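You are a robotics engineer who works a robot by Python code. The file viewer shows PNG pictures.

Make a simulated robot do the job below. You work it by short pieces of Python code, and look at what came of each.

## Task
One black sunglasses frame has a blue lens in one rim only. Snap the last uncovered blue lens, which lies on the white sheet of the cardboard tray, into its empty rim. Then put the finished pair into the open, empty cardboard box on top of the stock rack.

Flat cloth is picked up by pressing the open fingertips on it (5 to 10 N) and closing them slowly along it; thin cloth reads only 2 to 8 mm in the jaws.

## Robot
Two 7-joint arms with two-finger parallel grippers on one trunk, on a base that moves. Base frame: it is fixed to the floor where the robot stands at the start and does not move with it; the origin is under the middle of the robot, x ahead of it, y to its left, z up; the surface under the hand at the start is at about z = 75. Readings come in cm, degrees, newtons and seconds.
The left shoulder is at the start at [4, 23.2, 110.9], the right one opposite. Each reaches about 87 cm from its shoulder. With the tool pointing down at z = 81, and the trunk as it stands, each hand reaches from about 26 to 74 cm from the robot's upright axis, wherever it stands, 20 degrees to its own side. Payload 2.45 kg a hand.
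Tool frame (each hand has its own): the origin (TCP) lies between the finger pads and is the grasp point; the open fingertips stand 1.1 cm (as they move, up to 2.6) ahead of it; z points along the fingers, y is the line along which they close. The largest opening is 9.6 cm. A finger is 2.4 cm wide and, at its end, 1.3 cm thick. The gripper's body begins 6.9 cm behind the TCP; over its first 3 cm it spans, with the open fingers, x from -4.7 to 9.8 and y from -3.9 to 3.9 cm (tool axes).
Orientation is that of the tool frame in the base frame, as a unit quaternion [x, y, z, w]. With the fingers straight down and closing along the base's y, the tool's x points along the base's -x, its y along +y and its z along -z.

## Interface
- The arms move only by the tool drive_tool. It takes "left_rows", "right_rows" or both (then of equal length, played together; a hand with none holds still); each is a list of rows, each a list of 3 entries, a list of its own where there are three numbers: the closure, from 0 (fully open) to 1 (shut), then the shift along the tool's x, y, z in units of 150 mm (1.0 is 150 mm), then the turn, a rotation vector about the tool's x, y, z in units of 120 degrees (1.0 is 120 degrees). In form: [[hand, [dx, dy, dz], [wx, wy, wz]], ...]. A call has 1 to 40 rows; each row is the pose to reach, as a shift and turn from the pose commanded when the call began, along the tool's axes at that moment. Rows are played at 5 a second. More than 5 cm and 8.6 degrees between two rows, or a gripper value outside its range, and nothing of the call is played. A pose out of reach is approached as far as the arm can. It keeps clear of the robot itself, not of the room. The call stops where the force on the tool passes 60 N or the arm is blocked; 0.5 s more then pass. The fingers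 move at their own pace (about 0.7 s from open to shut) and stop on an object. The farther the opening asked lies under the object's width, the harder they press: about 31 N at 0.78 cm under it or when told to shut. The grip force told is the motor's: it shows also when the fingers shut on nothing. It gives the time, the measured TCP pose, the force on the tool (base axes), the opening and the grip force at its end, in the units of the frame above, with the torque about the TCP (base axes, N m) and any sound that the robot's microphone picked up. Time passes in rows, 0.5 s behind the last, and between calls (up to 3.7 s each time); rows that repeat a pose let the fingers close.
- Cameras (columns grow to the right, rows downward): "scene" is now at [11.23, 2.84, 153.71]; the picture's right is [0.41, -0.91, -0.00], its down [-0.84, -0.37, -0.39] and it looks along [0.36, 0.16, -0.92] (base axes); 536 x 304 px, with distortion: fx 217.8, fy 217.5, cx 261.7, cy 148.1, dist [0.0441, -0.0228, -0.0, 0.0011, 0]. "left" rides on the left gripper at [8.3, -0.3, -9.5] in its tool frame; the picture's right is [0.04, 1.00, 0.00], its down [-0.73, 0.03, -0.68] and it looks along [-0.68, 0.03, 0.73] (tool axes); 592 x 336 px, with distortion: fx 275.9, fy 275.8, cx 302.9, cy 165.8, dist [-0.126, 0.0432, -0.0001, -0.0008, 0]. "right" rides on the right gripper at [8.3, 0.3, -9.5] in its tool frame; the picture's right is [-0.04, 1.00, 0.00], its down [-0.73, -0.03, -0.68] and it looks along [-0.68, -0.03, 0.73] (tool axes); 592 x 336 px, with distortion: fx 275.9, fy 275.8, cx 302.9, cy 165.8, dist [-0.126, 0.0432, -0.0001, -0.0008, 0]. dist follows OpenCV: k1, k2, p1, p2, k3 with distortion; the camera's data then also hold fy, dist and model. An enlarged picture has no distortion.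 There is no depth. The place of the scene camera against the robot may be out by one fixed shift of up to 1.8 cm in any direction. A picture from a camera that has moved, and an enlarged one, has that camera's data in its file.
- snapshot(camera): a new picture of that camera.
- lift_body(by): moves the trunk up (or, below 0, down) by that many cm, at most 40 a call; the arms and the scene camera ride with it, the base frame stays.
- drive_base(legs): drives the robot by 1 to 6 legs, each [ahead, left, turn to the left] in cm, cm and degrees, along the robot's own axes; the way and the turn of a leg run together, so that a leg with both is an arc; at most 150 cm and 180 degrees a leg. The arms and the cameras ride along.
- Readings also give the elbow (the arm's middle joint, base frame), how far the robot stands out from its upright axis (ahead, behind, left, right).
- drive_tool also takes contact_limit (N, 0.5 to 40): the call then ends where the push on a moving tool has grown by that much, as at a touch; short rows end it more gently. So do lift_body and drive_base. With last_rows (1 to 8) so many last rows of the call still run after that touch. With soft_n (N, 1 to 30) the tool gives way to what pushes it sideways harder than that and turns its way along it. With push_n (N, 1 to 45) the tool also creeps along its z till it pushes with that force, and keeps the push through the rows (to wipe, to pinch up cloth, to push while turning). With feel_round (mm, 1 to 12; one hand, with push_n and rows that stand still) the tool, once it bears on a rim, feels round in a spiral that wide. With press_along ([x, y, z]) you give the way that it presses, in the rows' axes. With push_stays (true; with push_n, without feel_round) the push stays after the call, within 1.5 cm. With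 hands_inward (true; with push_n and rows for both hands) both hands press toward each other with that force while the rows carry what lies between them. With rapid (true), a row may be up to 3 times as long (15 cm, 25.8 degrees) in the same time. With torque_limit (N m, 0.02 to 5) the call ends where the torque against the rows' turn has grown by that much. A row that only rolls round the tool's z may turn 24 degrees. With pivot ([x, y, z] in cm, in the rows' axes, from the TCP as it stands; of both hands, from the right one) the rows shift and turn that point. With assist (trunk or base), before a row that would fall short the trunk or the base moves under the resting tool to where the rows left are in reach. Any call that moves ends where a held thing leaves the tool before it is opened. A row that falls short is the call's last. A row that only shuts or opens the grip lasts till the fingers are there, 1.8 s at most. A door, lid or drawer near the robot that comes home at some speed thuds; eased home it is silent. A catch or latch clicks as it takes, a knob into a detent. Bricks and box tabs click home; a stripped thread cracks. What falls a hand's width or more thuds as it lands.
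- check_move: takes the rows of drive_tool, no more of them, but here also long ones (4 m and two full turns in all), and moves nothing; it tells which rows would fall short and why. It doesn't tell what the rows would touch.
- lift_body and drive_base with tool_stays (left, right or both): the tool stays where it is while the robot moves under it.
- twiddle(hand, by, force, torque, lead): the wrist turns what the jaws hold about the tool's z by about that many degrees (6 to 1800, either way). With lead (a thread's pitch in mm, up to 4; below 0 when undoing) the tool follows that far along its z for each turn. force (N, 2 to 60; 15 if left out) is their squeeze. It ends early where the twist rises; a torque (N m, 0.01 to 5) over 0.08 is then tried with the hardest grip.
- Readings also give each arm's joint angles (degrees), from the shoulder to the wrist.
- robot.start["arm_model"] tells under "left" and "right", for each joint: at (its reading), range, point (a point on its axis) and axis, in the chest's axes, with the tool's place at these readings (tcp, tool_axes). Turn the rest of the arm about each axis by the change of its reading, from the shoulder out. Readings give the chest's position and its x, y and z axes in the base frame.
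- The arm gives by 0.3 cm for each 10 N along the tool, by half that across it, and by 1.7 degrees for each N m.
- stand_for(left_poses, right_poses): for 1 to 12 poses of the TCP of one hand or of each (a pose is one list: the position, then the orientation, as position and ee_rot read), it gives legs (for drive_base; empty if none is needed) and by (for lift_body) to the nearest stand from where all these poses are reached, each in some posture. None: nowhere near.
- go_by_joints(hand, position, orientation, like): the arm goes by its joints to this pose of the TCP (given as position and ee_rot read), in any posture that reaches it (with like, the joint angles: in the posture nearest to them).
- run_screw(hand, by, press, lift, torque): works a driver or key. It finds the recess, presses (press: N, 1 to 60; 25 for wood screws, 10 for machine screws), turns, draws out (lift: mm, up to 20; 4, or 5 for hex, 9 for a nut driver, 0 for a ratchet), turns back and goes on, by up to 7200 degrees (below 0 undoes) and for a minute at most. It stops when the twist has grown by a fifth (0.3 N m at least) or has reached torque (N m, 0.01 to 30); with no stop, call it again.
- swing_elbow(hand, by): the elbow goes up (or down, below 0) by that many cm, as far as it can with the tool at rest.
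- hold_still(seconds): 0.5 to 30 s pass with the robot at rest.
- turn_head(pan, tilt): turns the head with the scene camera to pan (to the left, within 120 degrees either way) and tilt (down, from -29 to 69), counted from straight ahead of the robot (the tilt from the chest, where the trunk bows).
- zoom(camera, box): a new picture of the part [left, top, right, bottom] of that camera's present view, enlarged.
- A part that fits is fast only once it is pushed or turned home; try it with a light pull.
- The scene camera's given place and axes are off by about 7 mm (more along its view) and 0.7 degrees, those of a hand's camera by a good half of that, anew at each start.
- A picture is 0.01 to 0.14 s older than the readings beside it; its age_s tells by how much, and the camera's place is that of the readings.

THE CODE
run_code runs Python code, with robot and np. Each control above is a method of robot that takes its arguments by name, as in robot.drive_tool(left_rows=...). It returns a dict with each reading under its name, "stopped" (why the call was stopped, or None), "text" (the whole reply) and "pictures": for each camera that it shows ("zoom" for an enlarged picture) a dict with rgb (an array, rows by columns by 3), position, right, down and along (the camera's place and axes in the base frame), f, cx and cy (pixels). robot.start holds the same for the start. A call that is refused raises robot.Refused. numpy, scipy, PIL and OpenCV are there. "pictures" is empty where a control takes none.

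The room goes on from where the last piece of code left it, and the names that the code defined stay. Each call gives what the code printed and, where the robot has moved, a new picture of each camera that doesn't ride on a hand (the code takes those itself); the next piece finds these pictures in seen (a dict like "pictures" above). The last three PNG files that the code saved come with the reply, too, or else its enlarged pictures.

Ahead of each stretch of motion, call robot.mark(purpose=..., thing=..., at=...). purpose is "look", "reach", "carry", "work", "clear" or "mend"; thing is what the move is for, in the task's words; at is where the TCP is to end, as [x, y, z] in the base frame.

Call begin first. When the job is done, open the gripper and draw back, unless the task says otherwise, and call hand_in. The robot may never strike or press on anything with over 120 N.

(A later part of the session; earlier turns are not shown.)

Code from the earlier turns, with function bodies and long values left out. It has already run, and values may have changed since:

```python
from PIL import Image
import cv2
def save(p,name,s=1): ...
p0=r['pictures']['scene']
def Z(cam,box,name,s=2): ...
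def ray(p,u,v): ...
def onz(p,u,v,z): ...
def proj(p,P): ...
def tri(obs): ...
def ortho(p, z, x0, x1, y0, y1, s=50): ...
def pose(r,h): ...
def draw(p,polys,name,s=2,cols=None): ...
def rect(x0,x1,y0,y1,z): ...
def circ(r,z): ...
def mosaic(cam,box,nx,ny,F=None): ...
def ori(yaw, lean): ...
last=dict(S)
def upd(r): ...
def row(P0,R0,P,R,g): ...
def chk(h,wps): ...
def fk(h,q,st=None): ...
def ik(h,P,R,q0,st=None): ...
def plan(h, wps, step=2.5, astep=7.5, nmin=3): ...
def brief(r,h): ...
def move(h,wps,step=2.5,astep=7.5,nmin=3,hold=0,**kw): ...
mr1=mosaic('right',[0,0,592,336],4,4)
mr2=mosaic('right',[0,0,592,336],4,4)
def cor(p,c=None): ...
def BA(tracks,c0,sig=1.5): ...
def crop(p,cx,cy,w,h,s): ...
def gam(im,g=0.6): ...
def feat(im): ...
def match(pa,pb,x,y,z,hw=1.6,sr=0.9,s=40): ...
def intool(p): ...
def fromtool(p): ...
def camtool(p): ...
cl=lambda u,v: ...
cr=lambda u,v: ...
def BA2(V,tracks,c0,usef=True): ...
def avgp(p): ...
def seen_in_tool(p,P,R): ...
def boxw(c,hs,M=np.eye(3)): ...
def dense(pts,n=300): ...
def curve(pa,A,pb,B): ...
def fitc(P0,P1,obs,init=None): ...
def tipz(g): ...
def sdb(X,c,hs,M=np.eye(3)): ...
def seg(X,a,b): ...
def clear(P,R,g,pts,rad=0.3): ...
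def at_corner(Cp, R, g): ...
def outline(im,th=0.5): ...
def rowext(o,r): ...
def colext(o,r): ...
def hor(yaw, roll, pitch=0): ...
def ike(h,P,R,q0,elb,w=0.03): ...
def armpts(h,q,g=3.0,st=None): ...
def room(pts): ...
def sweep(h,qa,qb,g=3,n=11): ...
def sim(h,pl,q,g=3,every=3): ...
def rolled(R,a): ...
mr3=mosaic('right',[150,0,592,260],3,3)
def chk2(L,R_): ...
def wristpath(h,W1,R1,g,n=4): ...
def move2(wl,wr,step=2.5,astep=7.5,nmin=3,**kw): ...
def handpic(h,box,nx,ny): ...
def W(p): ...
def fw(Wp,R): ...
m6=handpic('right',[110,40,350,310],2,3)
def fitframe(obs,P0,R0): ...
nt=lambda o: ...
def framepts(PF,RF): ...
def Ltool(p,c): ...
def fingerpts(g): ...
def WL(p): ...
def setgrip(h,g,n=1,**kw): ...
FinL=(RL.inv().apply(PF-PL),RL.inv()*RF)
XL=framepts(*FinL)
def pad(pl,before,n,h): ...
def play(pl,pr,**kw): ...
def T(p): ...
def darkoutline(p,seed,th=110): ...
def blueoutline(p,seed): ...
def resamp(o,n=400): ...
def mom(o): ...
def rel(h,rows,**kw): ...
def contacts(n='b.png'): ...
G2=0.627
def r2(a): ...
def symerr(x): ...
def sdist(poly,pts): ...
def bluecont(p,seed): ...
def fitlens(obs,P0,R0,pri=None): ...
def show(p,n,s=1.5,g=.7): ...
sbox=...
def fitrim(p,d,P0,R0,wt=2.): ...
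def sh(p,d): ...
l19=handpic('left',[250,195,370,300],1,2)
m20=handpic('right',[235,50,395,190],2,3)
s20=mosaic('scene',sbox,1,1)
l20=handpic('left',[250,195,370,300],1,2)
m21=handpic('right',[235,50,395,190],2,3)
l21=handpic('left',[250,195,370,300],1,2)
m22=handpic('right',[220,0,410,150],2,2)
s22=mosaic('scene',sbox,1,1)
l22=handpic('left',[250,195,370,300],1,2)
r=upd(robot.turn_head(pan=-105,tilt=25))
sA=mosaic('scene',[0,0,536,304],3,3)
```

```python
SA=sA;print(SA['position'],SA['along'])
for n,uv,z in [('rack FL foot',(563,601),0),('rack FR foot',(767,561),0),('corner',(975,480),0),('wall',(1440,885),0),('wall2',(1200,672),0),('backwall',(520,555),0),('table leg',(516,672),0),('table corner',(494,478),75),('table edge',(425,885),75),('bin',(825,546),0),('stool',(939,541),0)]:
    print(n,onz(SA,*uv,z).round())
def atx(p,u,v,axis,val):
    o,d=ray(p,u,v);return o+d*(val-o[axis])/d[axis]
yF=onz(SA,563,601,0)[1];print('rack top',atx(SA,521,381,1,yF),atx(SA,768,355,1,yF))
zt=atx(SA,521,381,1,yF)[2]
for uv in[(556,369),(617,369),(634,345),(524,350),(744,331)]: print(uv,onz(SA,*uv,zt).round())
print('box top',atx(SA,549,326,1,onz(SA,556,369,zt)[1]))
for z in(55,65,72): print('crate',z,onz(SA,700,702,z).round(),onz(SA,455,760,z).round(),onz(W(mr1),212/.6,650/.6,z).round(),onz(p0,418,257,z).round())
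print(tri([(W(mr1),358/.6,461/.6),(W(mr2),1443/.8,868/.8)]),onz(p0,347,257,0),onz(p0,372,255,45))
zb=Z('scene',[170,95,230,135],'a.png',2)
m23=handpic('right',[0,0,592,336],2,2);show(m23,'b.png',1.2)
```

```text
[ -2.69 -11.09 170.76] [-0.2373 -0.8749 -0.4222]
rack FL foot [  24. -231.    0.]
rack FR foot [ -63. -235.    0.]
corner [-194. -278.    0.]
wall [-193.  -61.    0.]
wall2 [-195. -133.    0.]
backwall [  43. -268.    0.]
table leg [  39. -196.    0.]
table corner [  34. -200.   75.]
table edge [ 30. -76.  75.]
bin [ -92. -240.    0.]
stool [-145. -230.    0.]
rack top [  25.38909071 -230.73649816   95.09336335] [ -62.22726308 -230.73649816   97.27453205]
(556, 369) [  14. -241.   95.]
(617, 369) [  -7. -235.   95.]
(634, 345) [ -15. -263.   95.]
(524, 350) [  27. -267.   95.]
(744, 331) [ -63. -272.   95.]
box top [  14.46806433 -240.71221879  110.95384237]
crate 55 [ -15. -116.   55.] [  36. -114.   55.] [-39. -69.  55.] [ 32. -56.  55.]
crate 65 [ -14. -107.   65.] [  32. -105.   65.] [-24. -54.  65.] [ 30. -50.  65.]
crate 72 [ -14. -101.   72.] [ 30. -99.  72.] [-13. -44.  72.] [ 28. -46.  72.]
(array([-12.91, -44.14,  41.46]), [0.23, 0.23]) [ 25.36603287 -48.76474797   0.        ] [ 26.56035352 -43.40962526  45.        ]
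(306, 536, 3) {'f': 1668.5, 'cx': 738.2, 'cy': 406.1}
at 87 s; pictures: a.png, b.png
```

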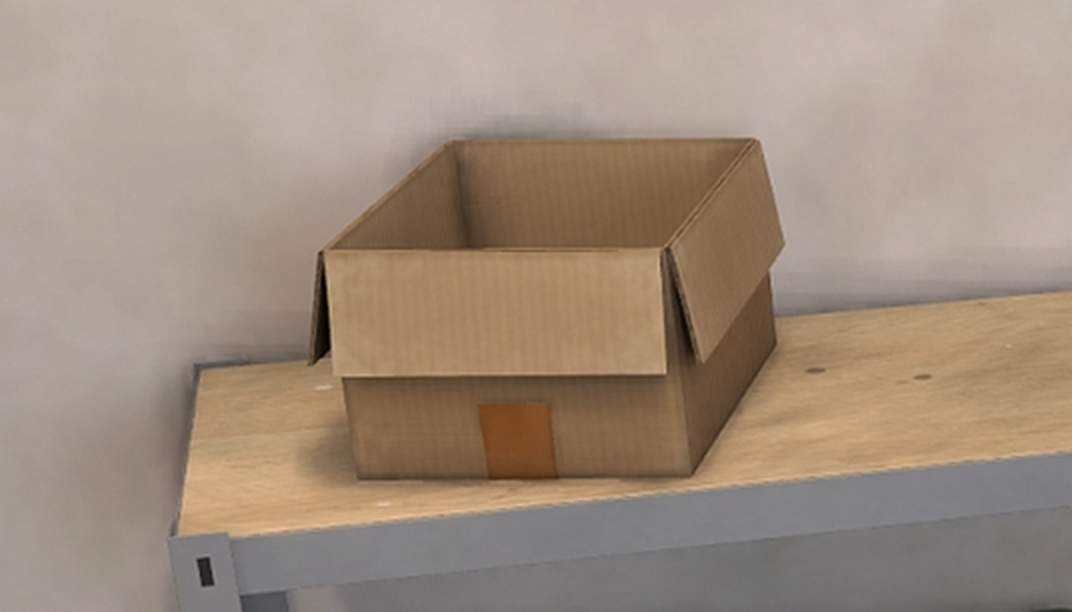

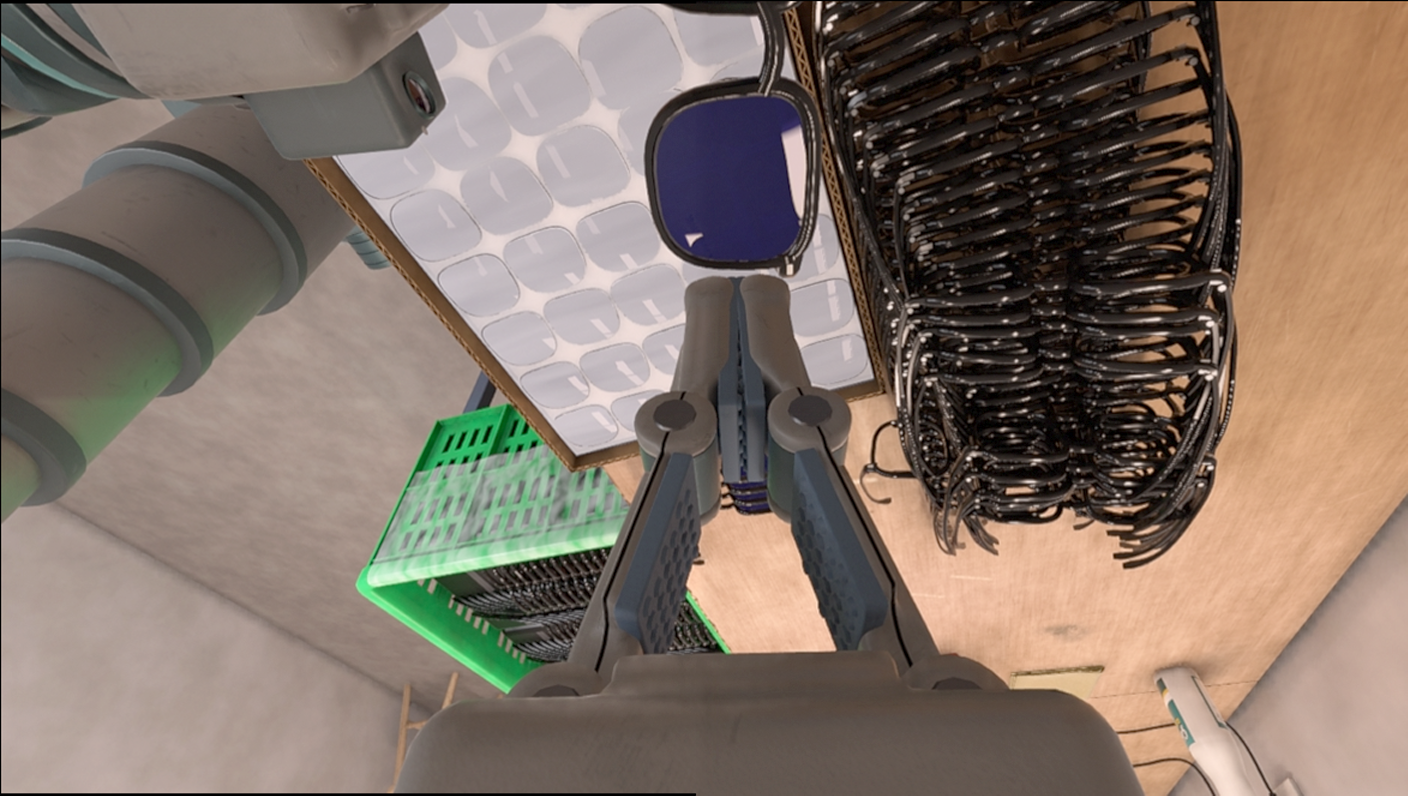

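```python
PL,RL=pose(last,'left');PR,RR=pose(last,'right')
Cc=np.array([49.88,5.86,94.8]);vv=np.array([np.cos(np.radians(-12)),np.sin(np.radians(-12)),0]);uu=np.array([vv[1],-vv[0],0])
Rt=ori(60,105);cp=np.array([1.1,0,2.2]);Ct=Cc+uu*.8-vv*.35
def tcp(Cp,R): return Cp-R.apply(cp)
back=-np.array([np.cos(np.radians(60)),np.sin(np.radians(60)),0])
wr=[(tcp(Ct+back*5+[0,0,3.5],ori(70,50)),ori(70,50),1),(tcp(Ct+back*4.5+[0,0,-1.2],ori(62,95)),ori(62,95),1),(tcp(Ct+[0,0,-1.0],Rt),Rt,1)]
Xf=PL+RL.apply(XL);print('model centre',PL+RL.apply(FinL[0]+FinL[1].apply([0,3.575,-.1])))
Xf+=Cc-(PL+RL.apply(FinL[0]+FinL[1].apply([0,3.575,-.1])))
pr=plan('right',wr,step=1.5,astep=8);print(len(pr),[clear(w[0],w[1],0,Xf) for w in pr],clear(tcp(Ct,Rt),Rt,0,Xf[:60]))
print(chk('right',[w[:2] for w in pr]));q=sim('right',pr,np.array(last['right_joint angles']),0,3)
acc=None
for p in (W(mr1),W(mr2),W(mr3),W(m6),W(m23),cor(p0),SA):
    xs=np.arange(60,-220,-1/3);ys=np.arange(70,-290,-1/3);X_,Y_=np.meshgrid(xs,ys,indexing='ij')
    D=np.stack([X_,Y_,0*X_],-1)-p['position'];ok=(D@p['along'])/np.linalg.norm(D,axis=2)>.5
    o=ortho(p,0,-220,60,-290,70,3)*ok[...,None]
    acc=[o] if acc is None else acc+[o]
acc.append(acc[0]*0)
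for o in acc: cv2.rectangle(o,(120,180),(300,480),(255,0,0),1)
Image.fromarray(np.vstack([np.hstack([a[:600,:500] for a in acc[:4]]),np.hstack([a[:600,:500] for a in acc[4:]])])).save('a.png')
```

```text
model centre [49.84213063  5.93723114 94.46957049]
18 [(4.08, 'fing'), (3.93, 'fing'), (3.86, 'fing'), (3.91, 'fing'), (4.0, 'fing'), (4.07, 'fing'), (4.01, 'fing'), (3.7, 'fing'), (3.11, 'fing'), (2.48, 'fing'), (2.02, 'fing'), (1.96, 'fing'), (1.84, 'fing'), (1.56, 'fing'), (0.93, 'fing'), (0.67, 'fing'), (0.67, 'fing'), (-0.02, 'fing')] (0.14, 'fing')
every row is in reach
0 [ 49.   4. 102.] q [ 93.  10. -90.  82. -88.  88.  -5.] 0.0 el [ 37. -26. 122.] wr [ 49.   3. 122.] {}
3 [ 47.   1. 101.] q [ 87.  28. -85. 104. -95.  70.   1.] 0.0 el [ 34. -37. 118.] wr [ 45.  -7. 120.] {}
6 [46. -1. 99.] q [  74.   43.  -82.  116. -104.   47.    1.] 0.0 el [ 28. -44. 113.] wr [ 41. -15. 114.] {}
9 [46. -1. 96.] q [  57.   48.  -79.  116. -117.   20.   -1.] 0.0 el [ 24. -47. 107.] wr [ 39. -19. 104.] {}
12 [46. -1. 93.] q [  46.   45.  -82.  106. -124.  -14.   -4.] 0.0 el [ 21. -45. 102.] wr [ 37. -19.  93.] {}
15 [47.  2. 92.] q [  43.   37.  -82.   96. -127.  -29.   -5.] 0.0 el [ 22. -41.  99.] wr [ 37. -16.  88.] {'table': (4.2, 'fore')}
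17 [48.  4. 92.] q [  42.   32.  -82.   91. -128.  -32.   -4.] 0.0 el [ 23. -39.  98.] wr [ 38. -14.  87.] {'table': (3.0, 'fore')}
at 87 s; pictures: scene, a.png
```

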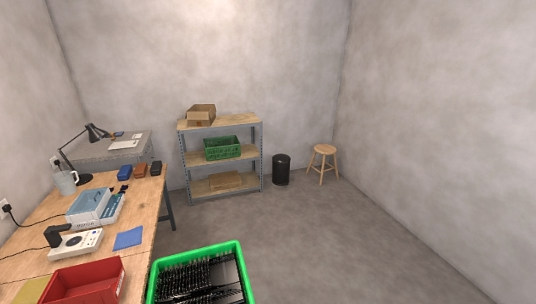

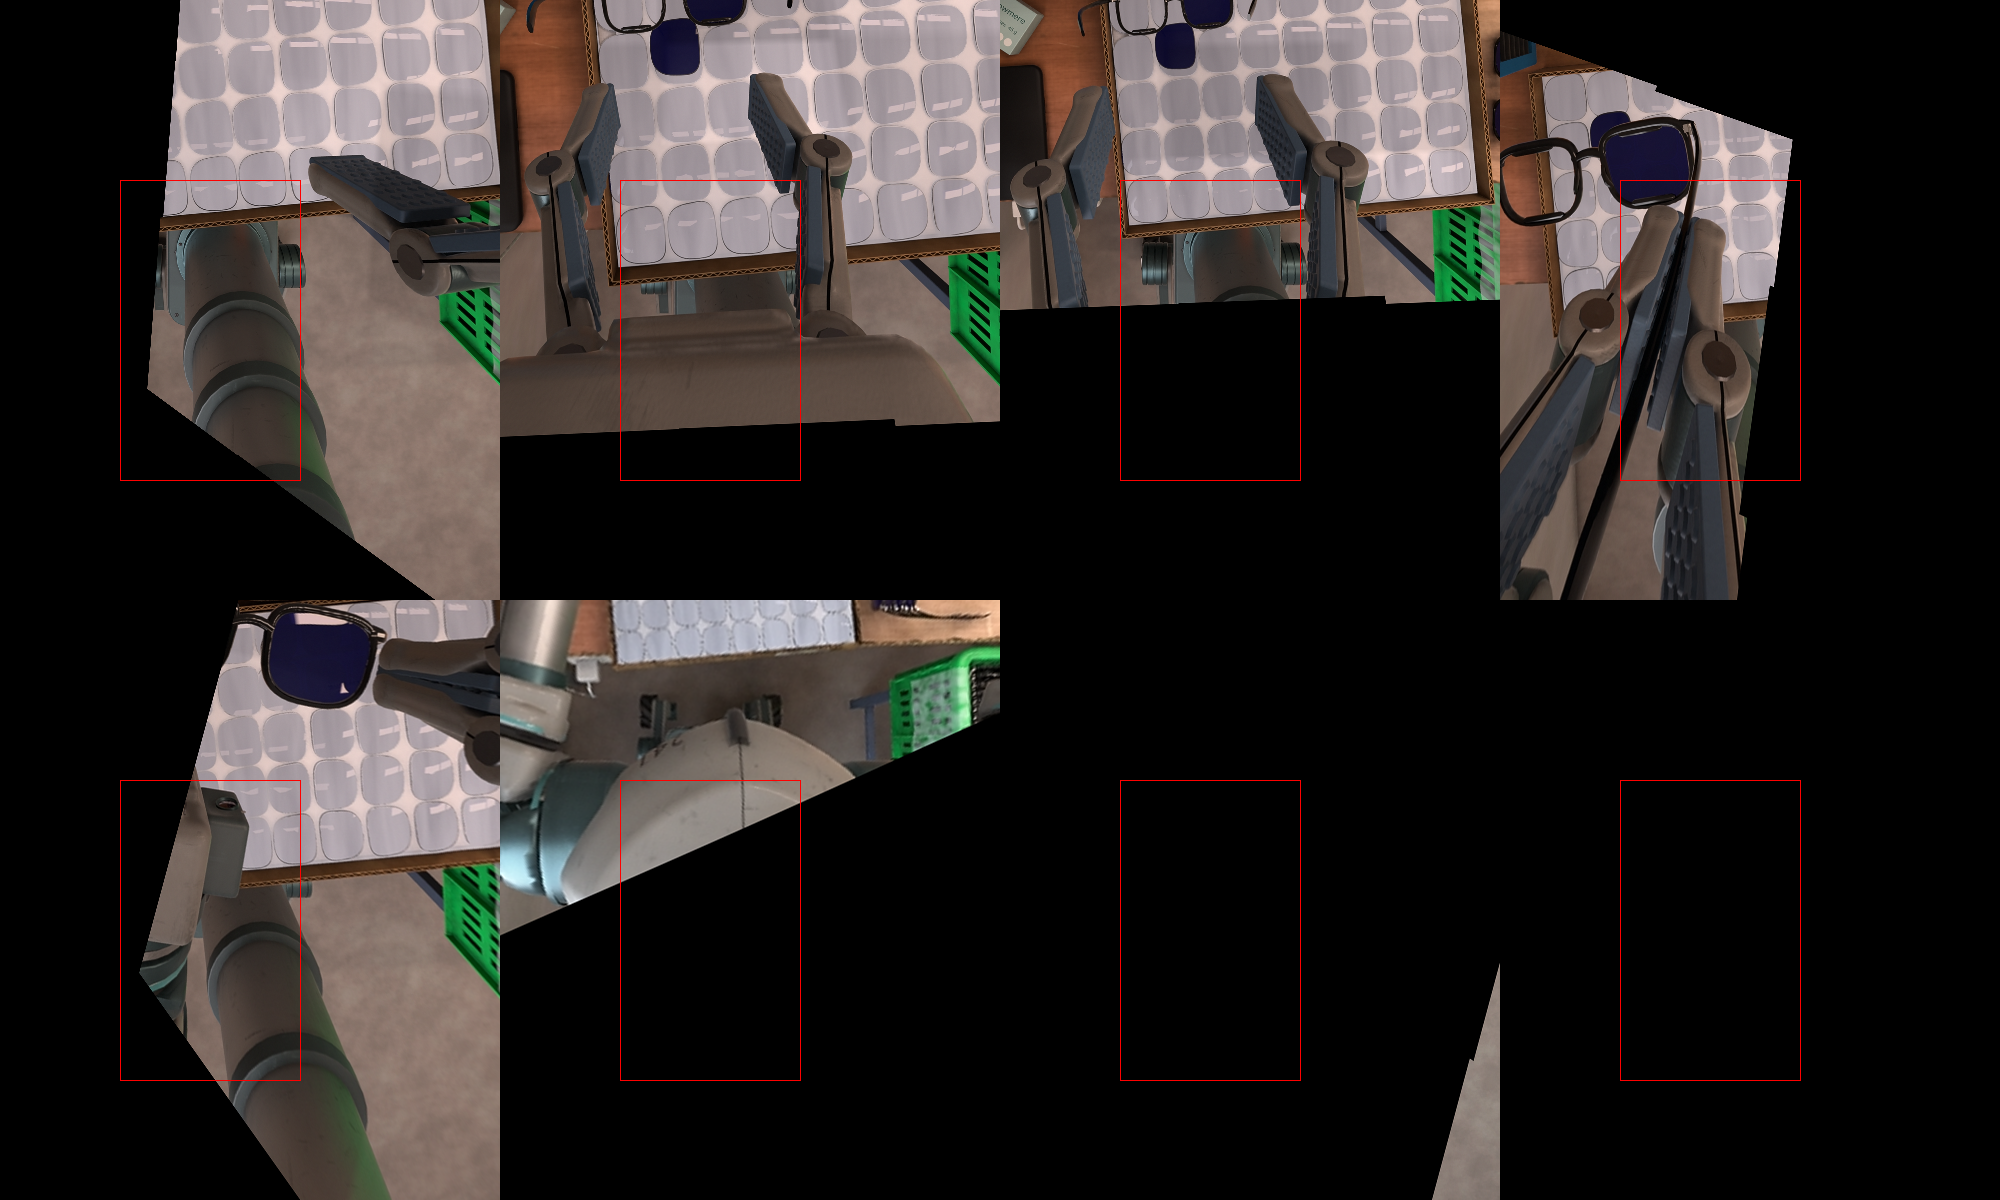

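```python
Rt=ori(42,107);Ct=Cc+uu*.8-vv*.35;back=-np.array([np.cos(np.radians(42)),np.sin(np.radians(42)),0])
wr=[(tcp(Ct+back*4.5+[0,0,3.5],ori(60,50)),ori(60,50),1),(tcp(Ct+back*4.5+[0,0,-1.2],ori(45,97)),ori(45,97),1),(tcp(Ct+[0,0,-1.0],Rt),Rt,1)]
pr=plan('right',wr,step=1.5,astep=8);cs=[clear(w[0],w[1],0,Xf)[0] for w in pr];ct=clear(tcp(Ct,Rt),Rt,0,Xf[:60]);print(len(pr),cs,ct)
t=chk('right',[w[:2] for w in pr]);print(t);q=sim('right',pr,np.array(last['right_joint angles']),0,6)
if min(cs)>.4 and 'every' in t:
    robot.mark(purpose='work',thing='light test of the snapped lens',at=list(tcp(Ct,Rt)))
    r=move('right',wr,step=1.5,astep=8)
    m24=handpic('right',[200,20,430,200],2,2);show(m24,'a.png',1.3)
    l24=handpic('left',[250,195,370,300],1,2);show({'rgb':np.hstack([l22['rgb'],l24['rgb']])},'c.png',1.5)
```

```text
18 [4.07, 3.87, 3.71, 3.65, 3.63, 3.6, 3.46, 3.13, 2.57, 2.0, 1.62, 1.62, 1.87, 1.93, 1.26, 0.65, 0.9, 0.79] (0.98, 'fing')
every row is in reach
0 [ 49.   4. 102.] q [ 93.   9. -90.  82. -88.  88.  -4.] 0.0 el [ 37. -26. 122.] wr [ 49.   4. 122.] {}
6 [45.  0. 99.] q [  74.   41.  -83.  121. -121.   51.   23.] 0.0 el [ 29. -43. 113.] wr [ 38. -13. 114.] {}
12 [45.  1. 93.] q [   9.   28.  -43.  114. -164.    9.    9.] 0.0 el [  9. -37.  90.] wr [ 31. -15.  92.] {}
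17 [48.  4. 92.] q [   9.   15.  -42.   96. -164.  -15.    0.] 0.0 el [  9. -30.  88.] wr [33. -9. 86.] {'table': (2.3, 'fore')}
stopped: None | t 92.1 | P [47.98, 3.87, 92.12] q [0.555, 0.212, 0.751, -0.289] | F [0.5, -0.1, -0.8] T [0.01, 0.0, 0.03] | gap 0.02 24.7 | J [10.5, 16.4, -44.7, 97.1, -152.2, -15.7, -10.3] elb [9.98, -31.12, 87.97]
   right joints allow a turn about the tool's z of : [210.0, -170.0]
at 92 s; pictures: scene, a.png, c.png
```

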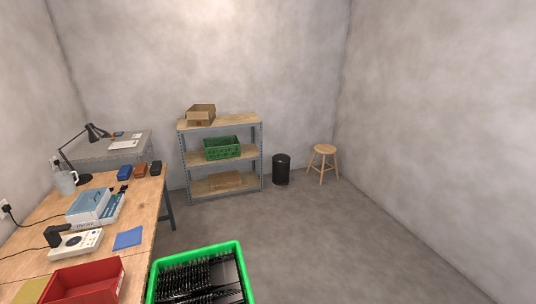

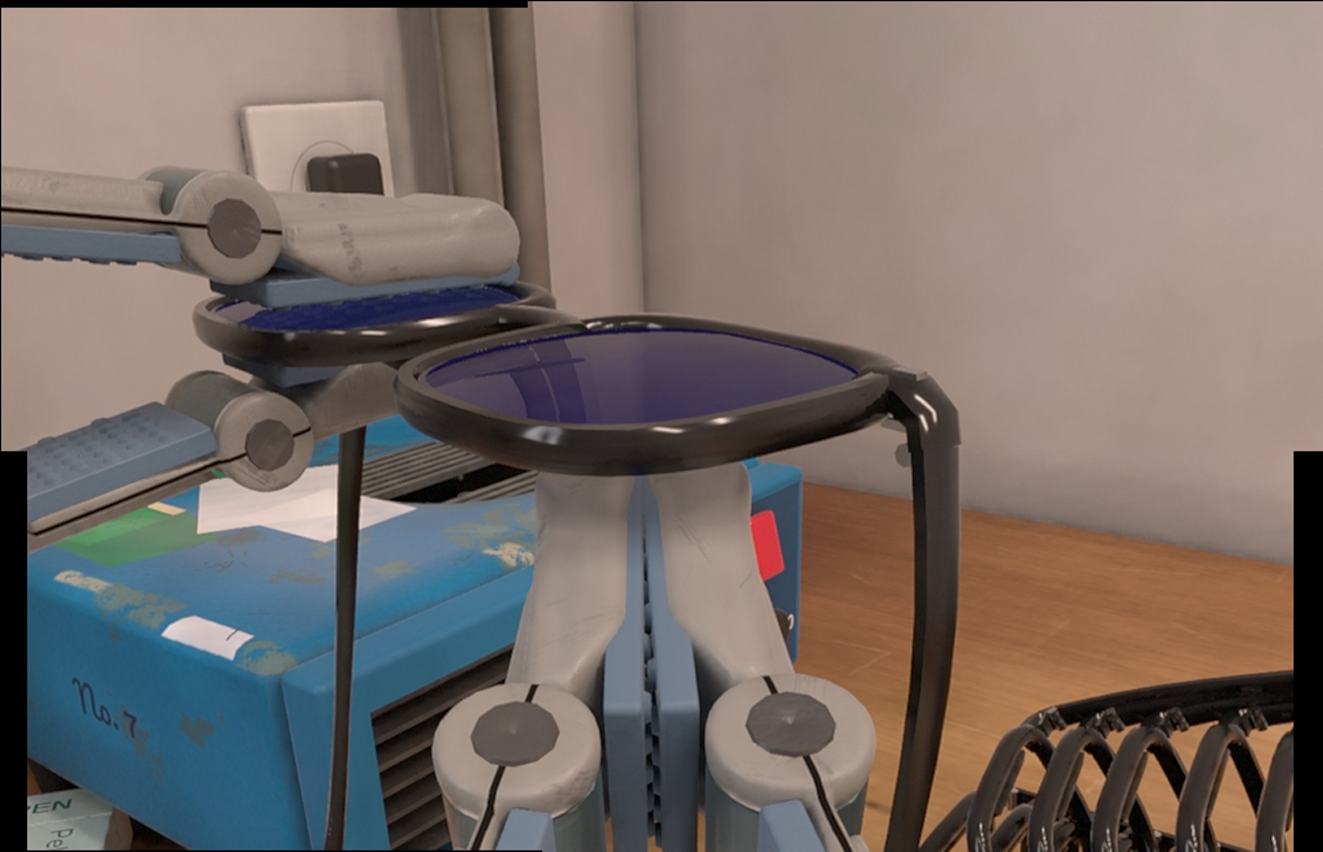

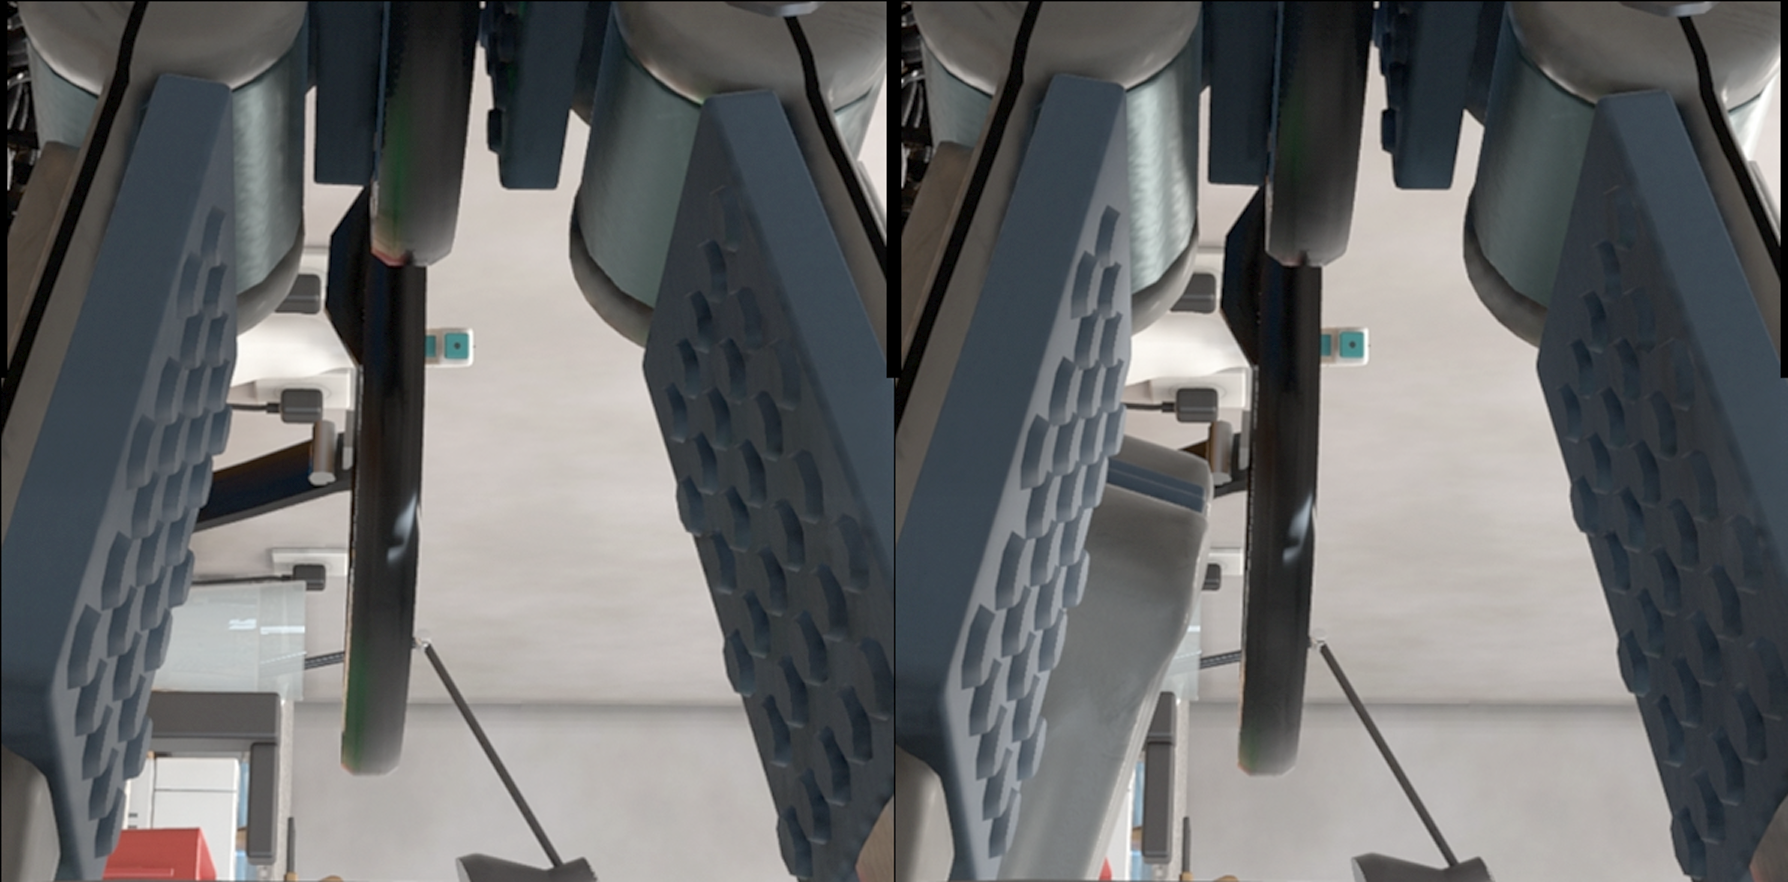

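```python
PR,RR=pose(last,'right');up=RR.inv().apply([0,0,1.])
r=rel('right',[(1,up*z) for z in(.12,.24,.34,.42,.48,.54,.6,.65,.7,.75,.75,.75)],contact_limit=2.5)
m25=handpic('right',[200,20,430,200],2,2);show(m25,'a.png',1.3)
l25=handpic('left',[250,195,370,300],1,2);show({'rgb':np.hstack([l24['rgb'],l25['rgb']])},'c.png',1.5);print(r['left_wrist_force'],r['left_torque'])
```

```text
stopped: None | t 94.8 | P [47.95, 3.95, 92.75] q [0.556, 0.212, 0.75, -0.288] | F [1.2, -0.3, -0.9] T [-0.04, 0.01, -0.01] | gap 0.02 25.1 | J [12.6, 18.5, -47.6, 98.5, -138.9, -16.0, -21.4] elb [10.85, -32.02, 88.64]
   left_mean force : [-0.09, 0.01, 2.6]
   right_mean force : [0.78, -0.44, -1.3]
   right joints allow a turn about the tool's z of : [210.0, -170.0]
[-0.5, 0.0, 2.5] [-0.19, 0.06, -0.02]
at 95 s; pictures: scene, a.png, c.png
```

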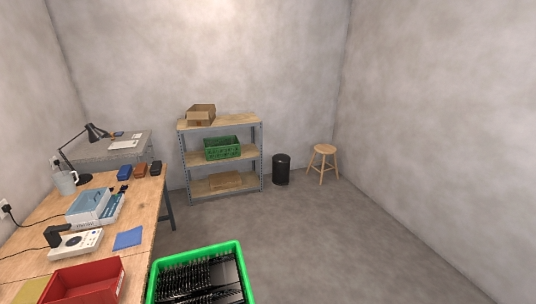

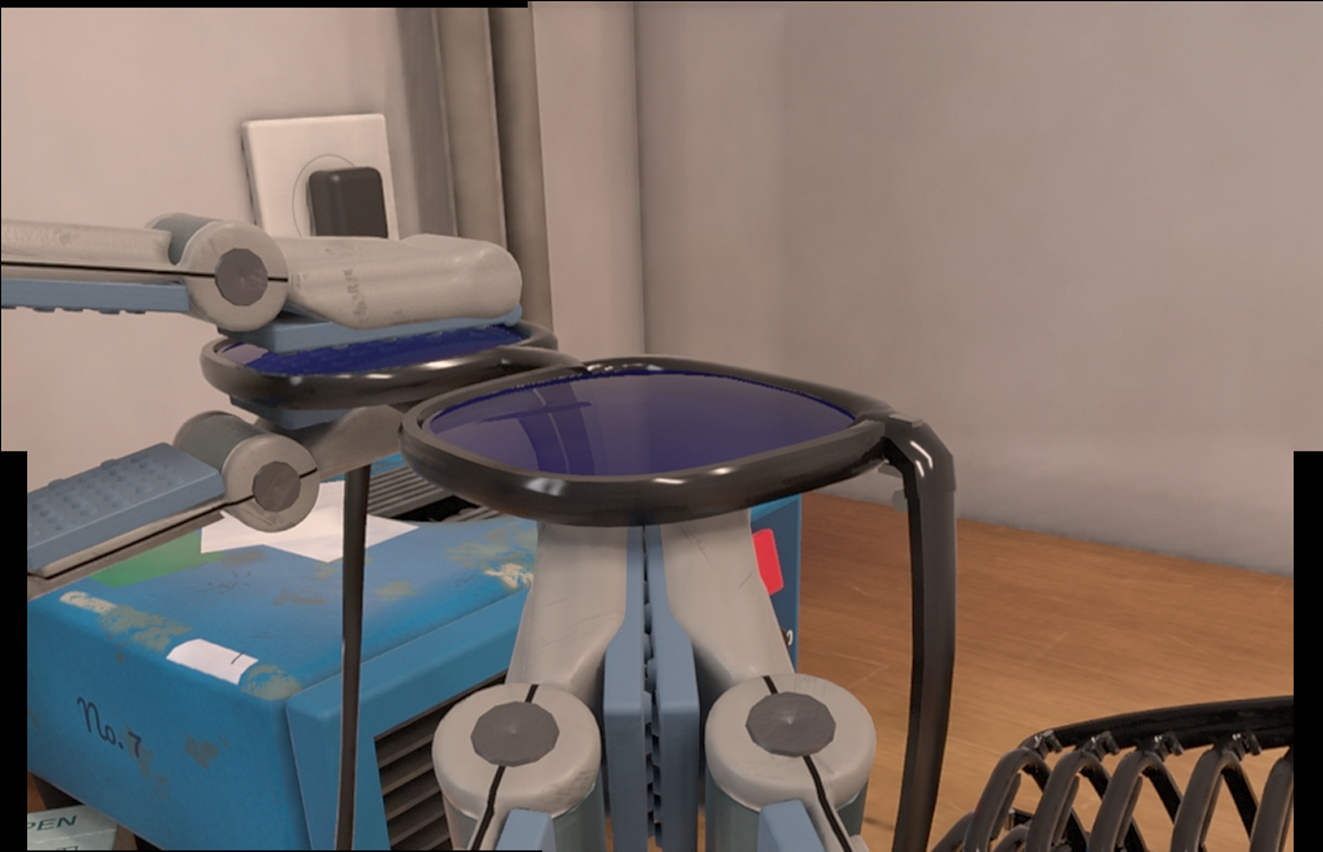

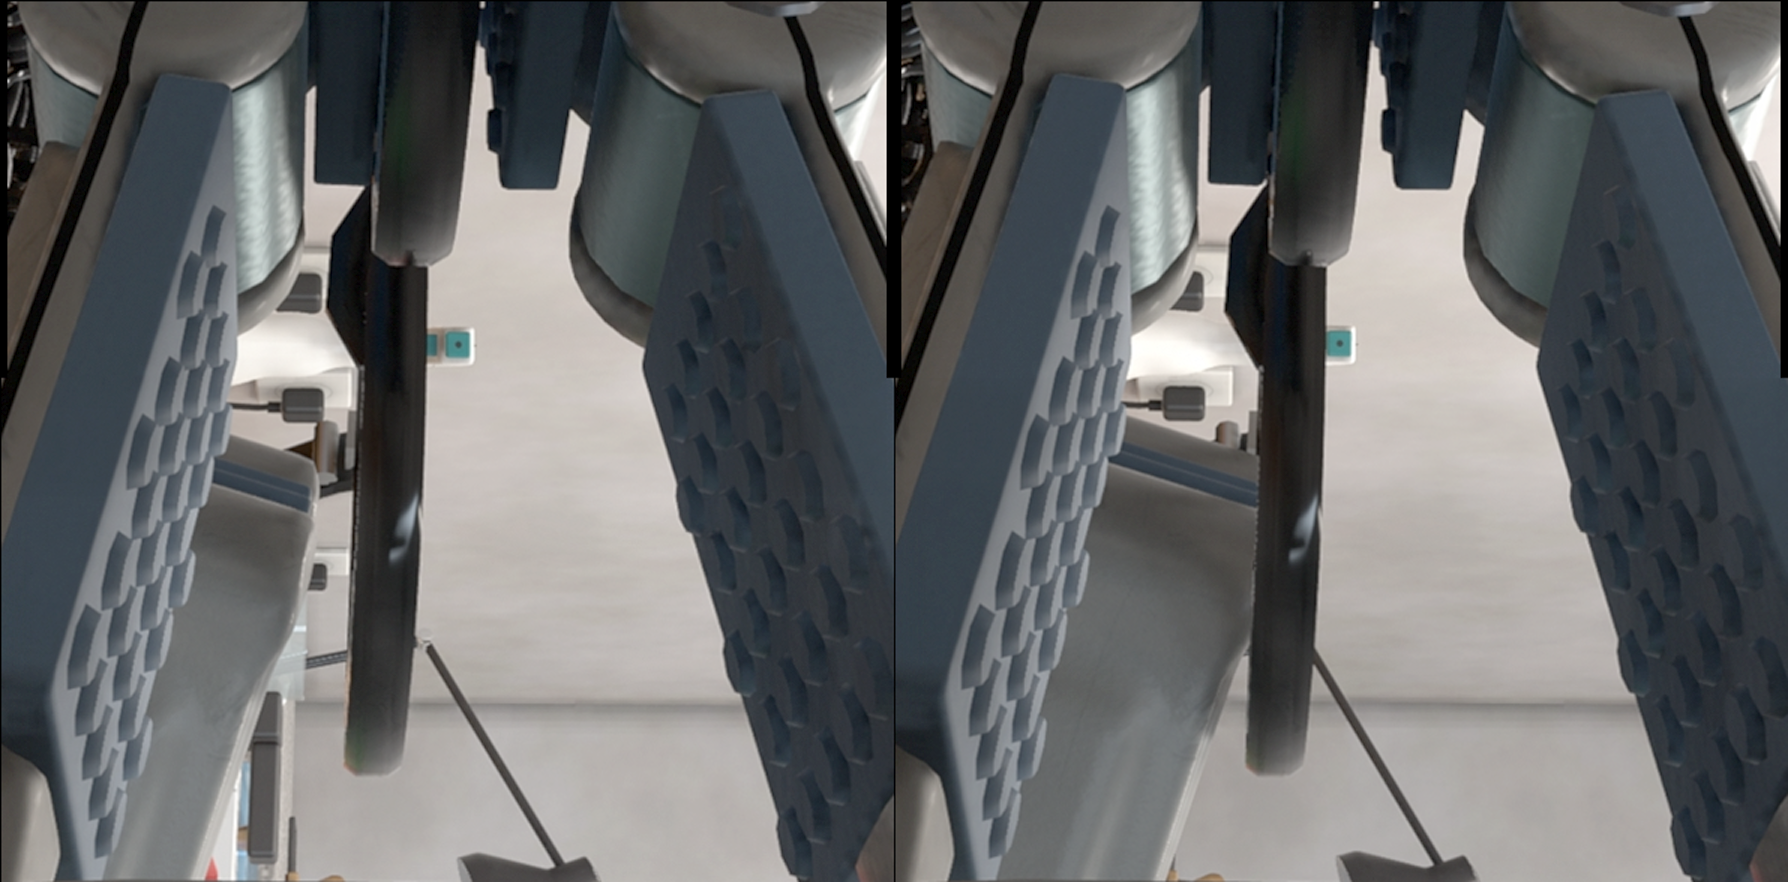

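```python
PR,RR=pose(last,'right')
wr=[(PR+[0,0,-1.3]+back*.3,RR,1),(PR+back*5+[0,0,-1.6],RR,1),([44.5,-10,92],ori(20,100),1),([45,-22,94],ori(0,90),1)]
pr=plan('right',wr,step=1.8);print([clear(w[0],w[1],0,Xf)[0] for w in pr]);t=chk('right',[w[:2] for w in pr]);print(t)
q=sim('right',pr,np.array(last['right_joint angles']),0,4)
if 'every' in t:
    robot.mark(purpose='clear',thing='finished pair',at=[45,-22,94])
    r=move('right',wr,step=1.8)
    robot.mark(purpose='carry',thing='finished pair',at=[-1,-255,99])
    r=upd(robot.lift_body(by=17));brief(r,'left')
    r=upd(robot.turn_head(pan=10,tilt=42))
    r=upd(robot.drive_base(legs=[[-70,-8,0]]));print(r['text'])
    sB=mosaic('scene',[190,90,370,210],2,2);show(sB,'a.png',1.5,1)
```

```text
[0.96, 1.3, 1.46, 2.55, 3.08, 4.1, 5.06, 6.37, 7.99, 9.72, 11.45, 13.21, 15.01, 16.82, 18.66, 20.5, 21.82, 22.4]
every row is in reach
0 [48.  4. 92.] q [  13.   19.  -49.   96. -139.  -18.  -20.] 0.0 el [ 11. -32.  89.] wr [33. -9. 86.] {'table': (2.1, 'fore')}
4 [44. -0. 91.] q [   5.   24.  -45.  104. -139.  -19.  -23.] 0.0 el [  6. -35.  89.] wr [ 29. -13.  85.] {'table': (1.6, 'fore')}
8 [44. -8. 92.] q [ -11.   15.  -25.  113. -138.   -7.  -34.] 0.0 el [ -2. -31.  88.] wr [ 26. -16.  88.] {'table': (3.8, 'fore')}
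12 [ 45. -15.  93.] q [ -19.    2.   -9.  121. -143.    6.  -38.] 0.0 el [ -7. -24.  88.] wr [ 25. -19.  90.] {}
16 [ 45. -21.  94.] q [ -19.  -11.    4.  127. -151.   18.  -37.] 0.0 el [ -7. -17.  88.] wr [ 24. -22.  94.] {}
17 [ 45. -22.  94.] q [ -19.  -13.    5.  127. -152.   19.  -37.] 0.0 el [ -6. -16.  88.] wr [ 24. -22.  94.] {}
stopped: None | t 98.7 | P [45.17, -22.09, 93.98] q [0.706, -0.001, 0.709, -0.003] | F [-0.3, -0.5, 0.3] T [0.01, -0.01, 0.02] | gap 0.02 25.0 | J [-19.0, -13.1, 5.5, 127.9, -149.1, 19.8, -39.4] elb [-6.31, -15.9, 88.47]
   right joints allow a turn about the tool's z of : [30.0, -150.0]
stopped: None | t 101.4 | P [51.13, 12.92, 111.69] q [0.546, 0.45, 0.46, 0.537] | F [-0.1, 0.7, 0.4] T [0.02, 0.0, 0.01] | gap 0.59 30.9 | J [-5.2, 8.5, -18.3, 118.1, -23.7, -23.2, -62.7] elb [1.73, 27.45, 103.79]
t: 108.5
left_position: [-20.26, 4.93, 111.75]
left_ee_rot: [0.547, 0.449, 0.459, 0.537]
left_wrist_force: [0.1, 0.6, -0.9]
left_torque: [0.06, -0.01, -0.01]
left_finger_gap: 0.59
left_grasp_force: 31.2
left_joint angles: [-5.1, 8.5, -18.3, 118.0, -23.6, -23.3, -62.7]
left_elbow: [-69.65, 19.33, 103.67]
right_position: [-26.21, -30.01, 111.08]
right_ee_rot: [0.707, -0.001, 0.707, -0.002]
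right_wrist_force: [-0.1, 0.8, 0.0]
right_torque: [-0.01, 0.0, -0.02]
right_finger_gap: 0.02
right_grasp_force: 25.0
right_joint angles: [-18.8, -18.0, 8.6, 127.1, -141.6, 23.2, -50.2]
right_elbow: [-77.24, -20.76, 106.1]
trunk travel left (down, up): [-54.7, 2.0]
robot x, y, heading: [-71.72, -7.87, 0.2]
stands out: [53.9, 29.9, 33.7, 30.2]
chest position: [-71.19, -7.9, 137.98]
chest axes: [[1.0, -0.0016, -0.0025], [0.0016, 1.0, -0.0003], [0.0025, 0.0003, 1.0]]
head pan, tilt: [10.0, 42.0]
at 109 s; pictures: scene, a.png
```

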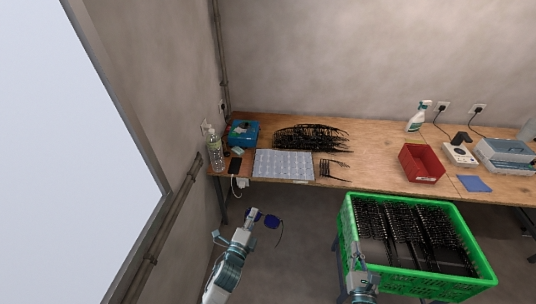

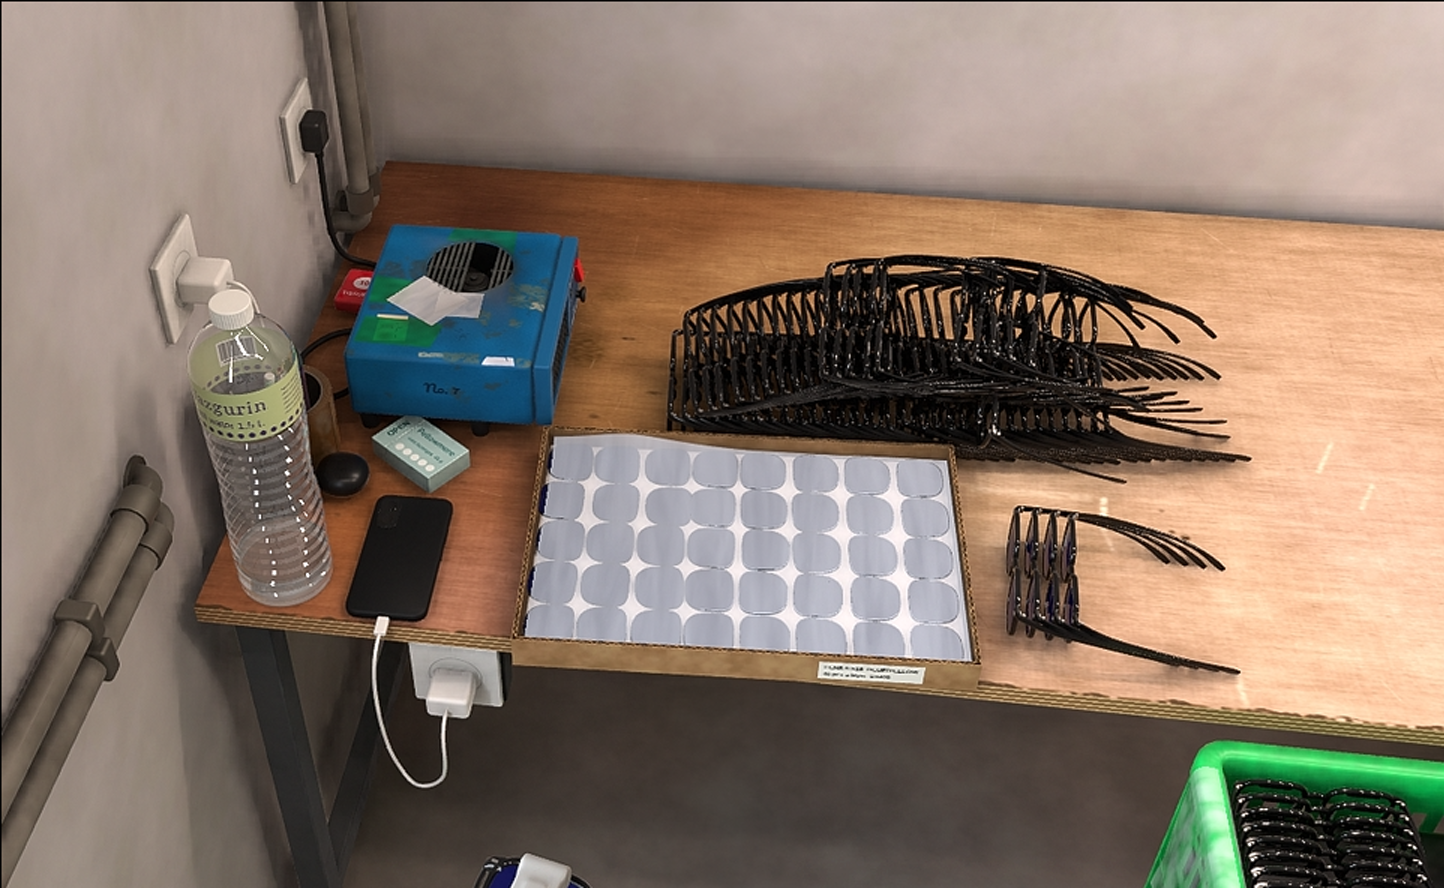

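```python
r=upd(robot.drive_base(legs=[[0,0,-90],[140,0,0],[16,50,0]]));print(r['text'])
sC=mosaic('scene',[150,60,380,240],2,3);show(sC,'a.png',1.3,1)
```

```text
t: 174.8
left_position: [-8.51, -216.06, 111.72]
left_ee_rot: [0.704, -0.067, -0.055, 0.704]
left_wrist_force: [0.6, 0.8, 0.1]
left_torque: [-0.01, -0.03, 0.0]
left_finger_gap: 0.59
left_grasp_force: 30.5
left_joint angles: [-5.2, 8.6, -18.2, 118.2, -23.6, -23.2, -62.7]
left_elbow: [5.49, -166.46, 103.62]
right_position: [-43.38, -209.95, 111.19]
right_ee_rot: [0.5, -0.499, 0.502, 0.498]
right_wrist_force: [0.2, 0.3, 0.1]
right_torque: [-0.04, -0.04, 0.01]
right_finger_gap: 0.02
right_grasp_force: 25.1
right_joint angles: [-18.9, -18.1, 8.6, 127.2, -141.6, 23.1, -50.3]
right_elbow: [-34.57, -158.95, 105.97]
trunk travel left (down, up): [-54.7, 2.0]
robot x, y, heading: [-21.84, -164.63, -89.9]
stands out: [53.8, 30.3, 33.8, 30.1]
chest position: [-21.54, -165.15, 137.95]
chest axes: [[0.0009, -1.0, -0.0016], [1.0, 0.0009, -0.0011], [0.0011, -0.0016, 1.0]]
head pan, tilt: [10.0, 42.0]
at 175 s; pictures: scene, a.png
```

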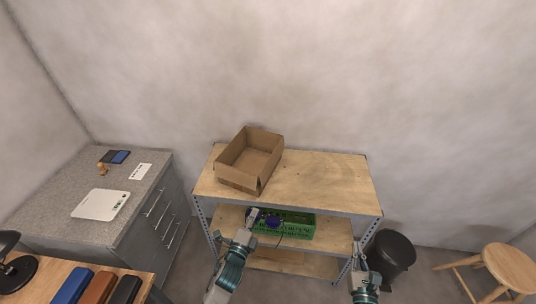

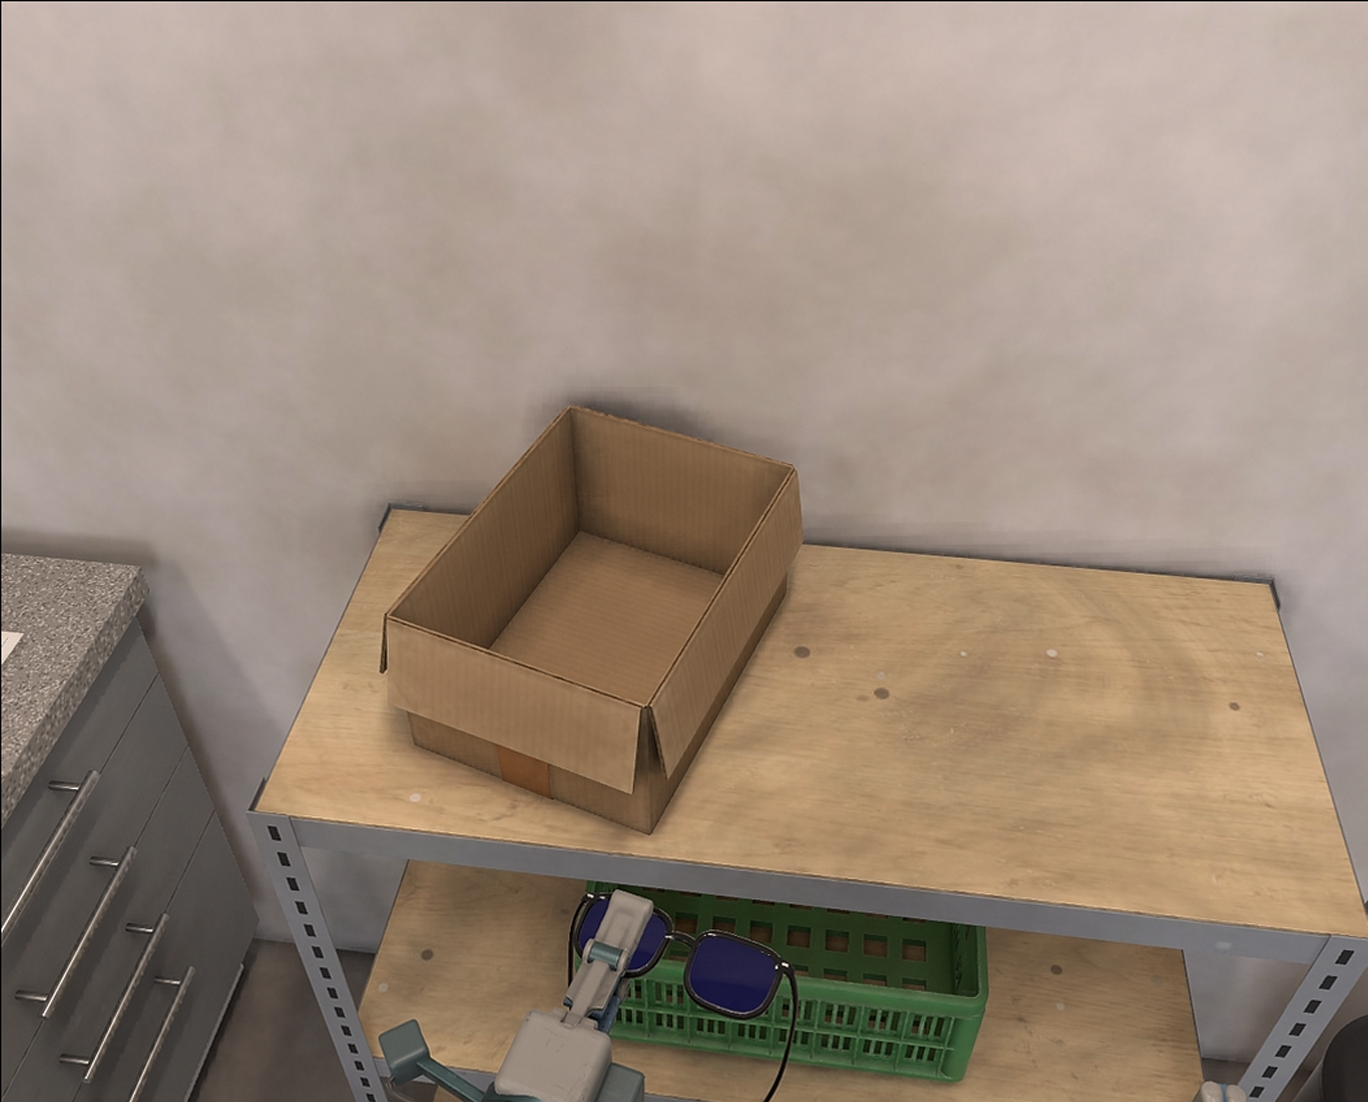

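```python
pairs={'NLt':((387,615),(325,250)),'NRt':((646,707),(667,248)),'FLt':((571,406),(452,139)),'FRt':((794,467),(756,139)),'NLb':((415,744),(358,477)),'NRb':((650,833),(691,474)),'FRb':((786,595),(777,345)),'knot1':((802,652),(815,371)),'knot2':((881,693),(921,377)),'rackFL':((252,812),(170,537))}
for nm,f in(('raw',lambda p:p),('cal',cor)):
    Bx={k:tri([(f(sC),*(np.array(a)/1.3)),(f(zb),*(np.array(b)/2))]) for k,(a,b) in pairs.items()}
    print(nm,{k:(v[0].round(1).tolist(),v[1][0]) for k,v in Bx.items()})
l26=handpic('left',[0,0,592,336],2,2);show(l26,'a.png',1.2,1)
m26=handpic('right',[0,0,592,336],2,2);show(m26,'b.png',1.2,1)
```

```text
raw {'NLt': ([14.8, -240.8, 110.8], 0.26), 'NRt': ([-7.3, -235.0, 110.8], 0.14), 'FLt': ([6.9, -271.0, 110.6], 0.21), 'FRt': ([-15.2, -265.7, 110.5], 0.17), 'NLb': ([14.7, -240.6, 94.8], 0.14), 'NRb': ([-7.4, -235.0, 95.0], 0.09), 'FRb': ([-15.5, -265.4, 94.5], 0.1), 'knot1': ([-17.8, -258.0, 94.5], 0.07), 'knot2': ([-25.3, -254.1, 94.6], 0.0), 'rackFL': ([26.0, -231.3, 94.8], 0.01)}
cal {'NLt': ([14.6, -241.0, 111.5], 0.17), 'NRt': ([-7.1, -235.2, 111.5], 0.24), 'FLt': ([6.8, -270.2, 111.7], 0.11), 'FRt': ([-14.9, -264.8, 111.5], 0.26), 'NLb': ([14.7, -241.1, 95.7], 0.11), 'NRb': ([-7.1, -235.5, 95.7], 0.22), 'FRb': ([-15.0, -264.9, 95.6], 0.23), 'knot1': ([-17.2, -257.7, 95.4], 0.23), 'knot2': ([-24.7, -253.9, 95.5], 0.22), 'rackFL': ([26.0, -232.1, 95.6], 0.06)}
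at 175 s; pictures: a.png, b.png
```

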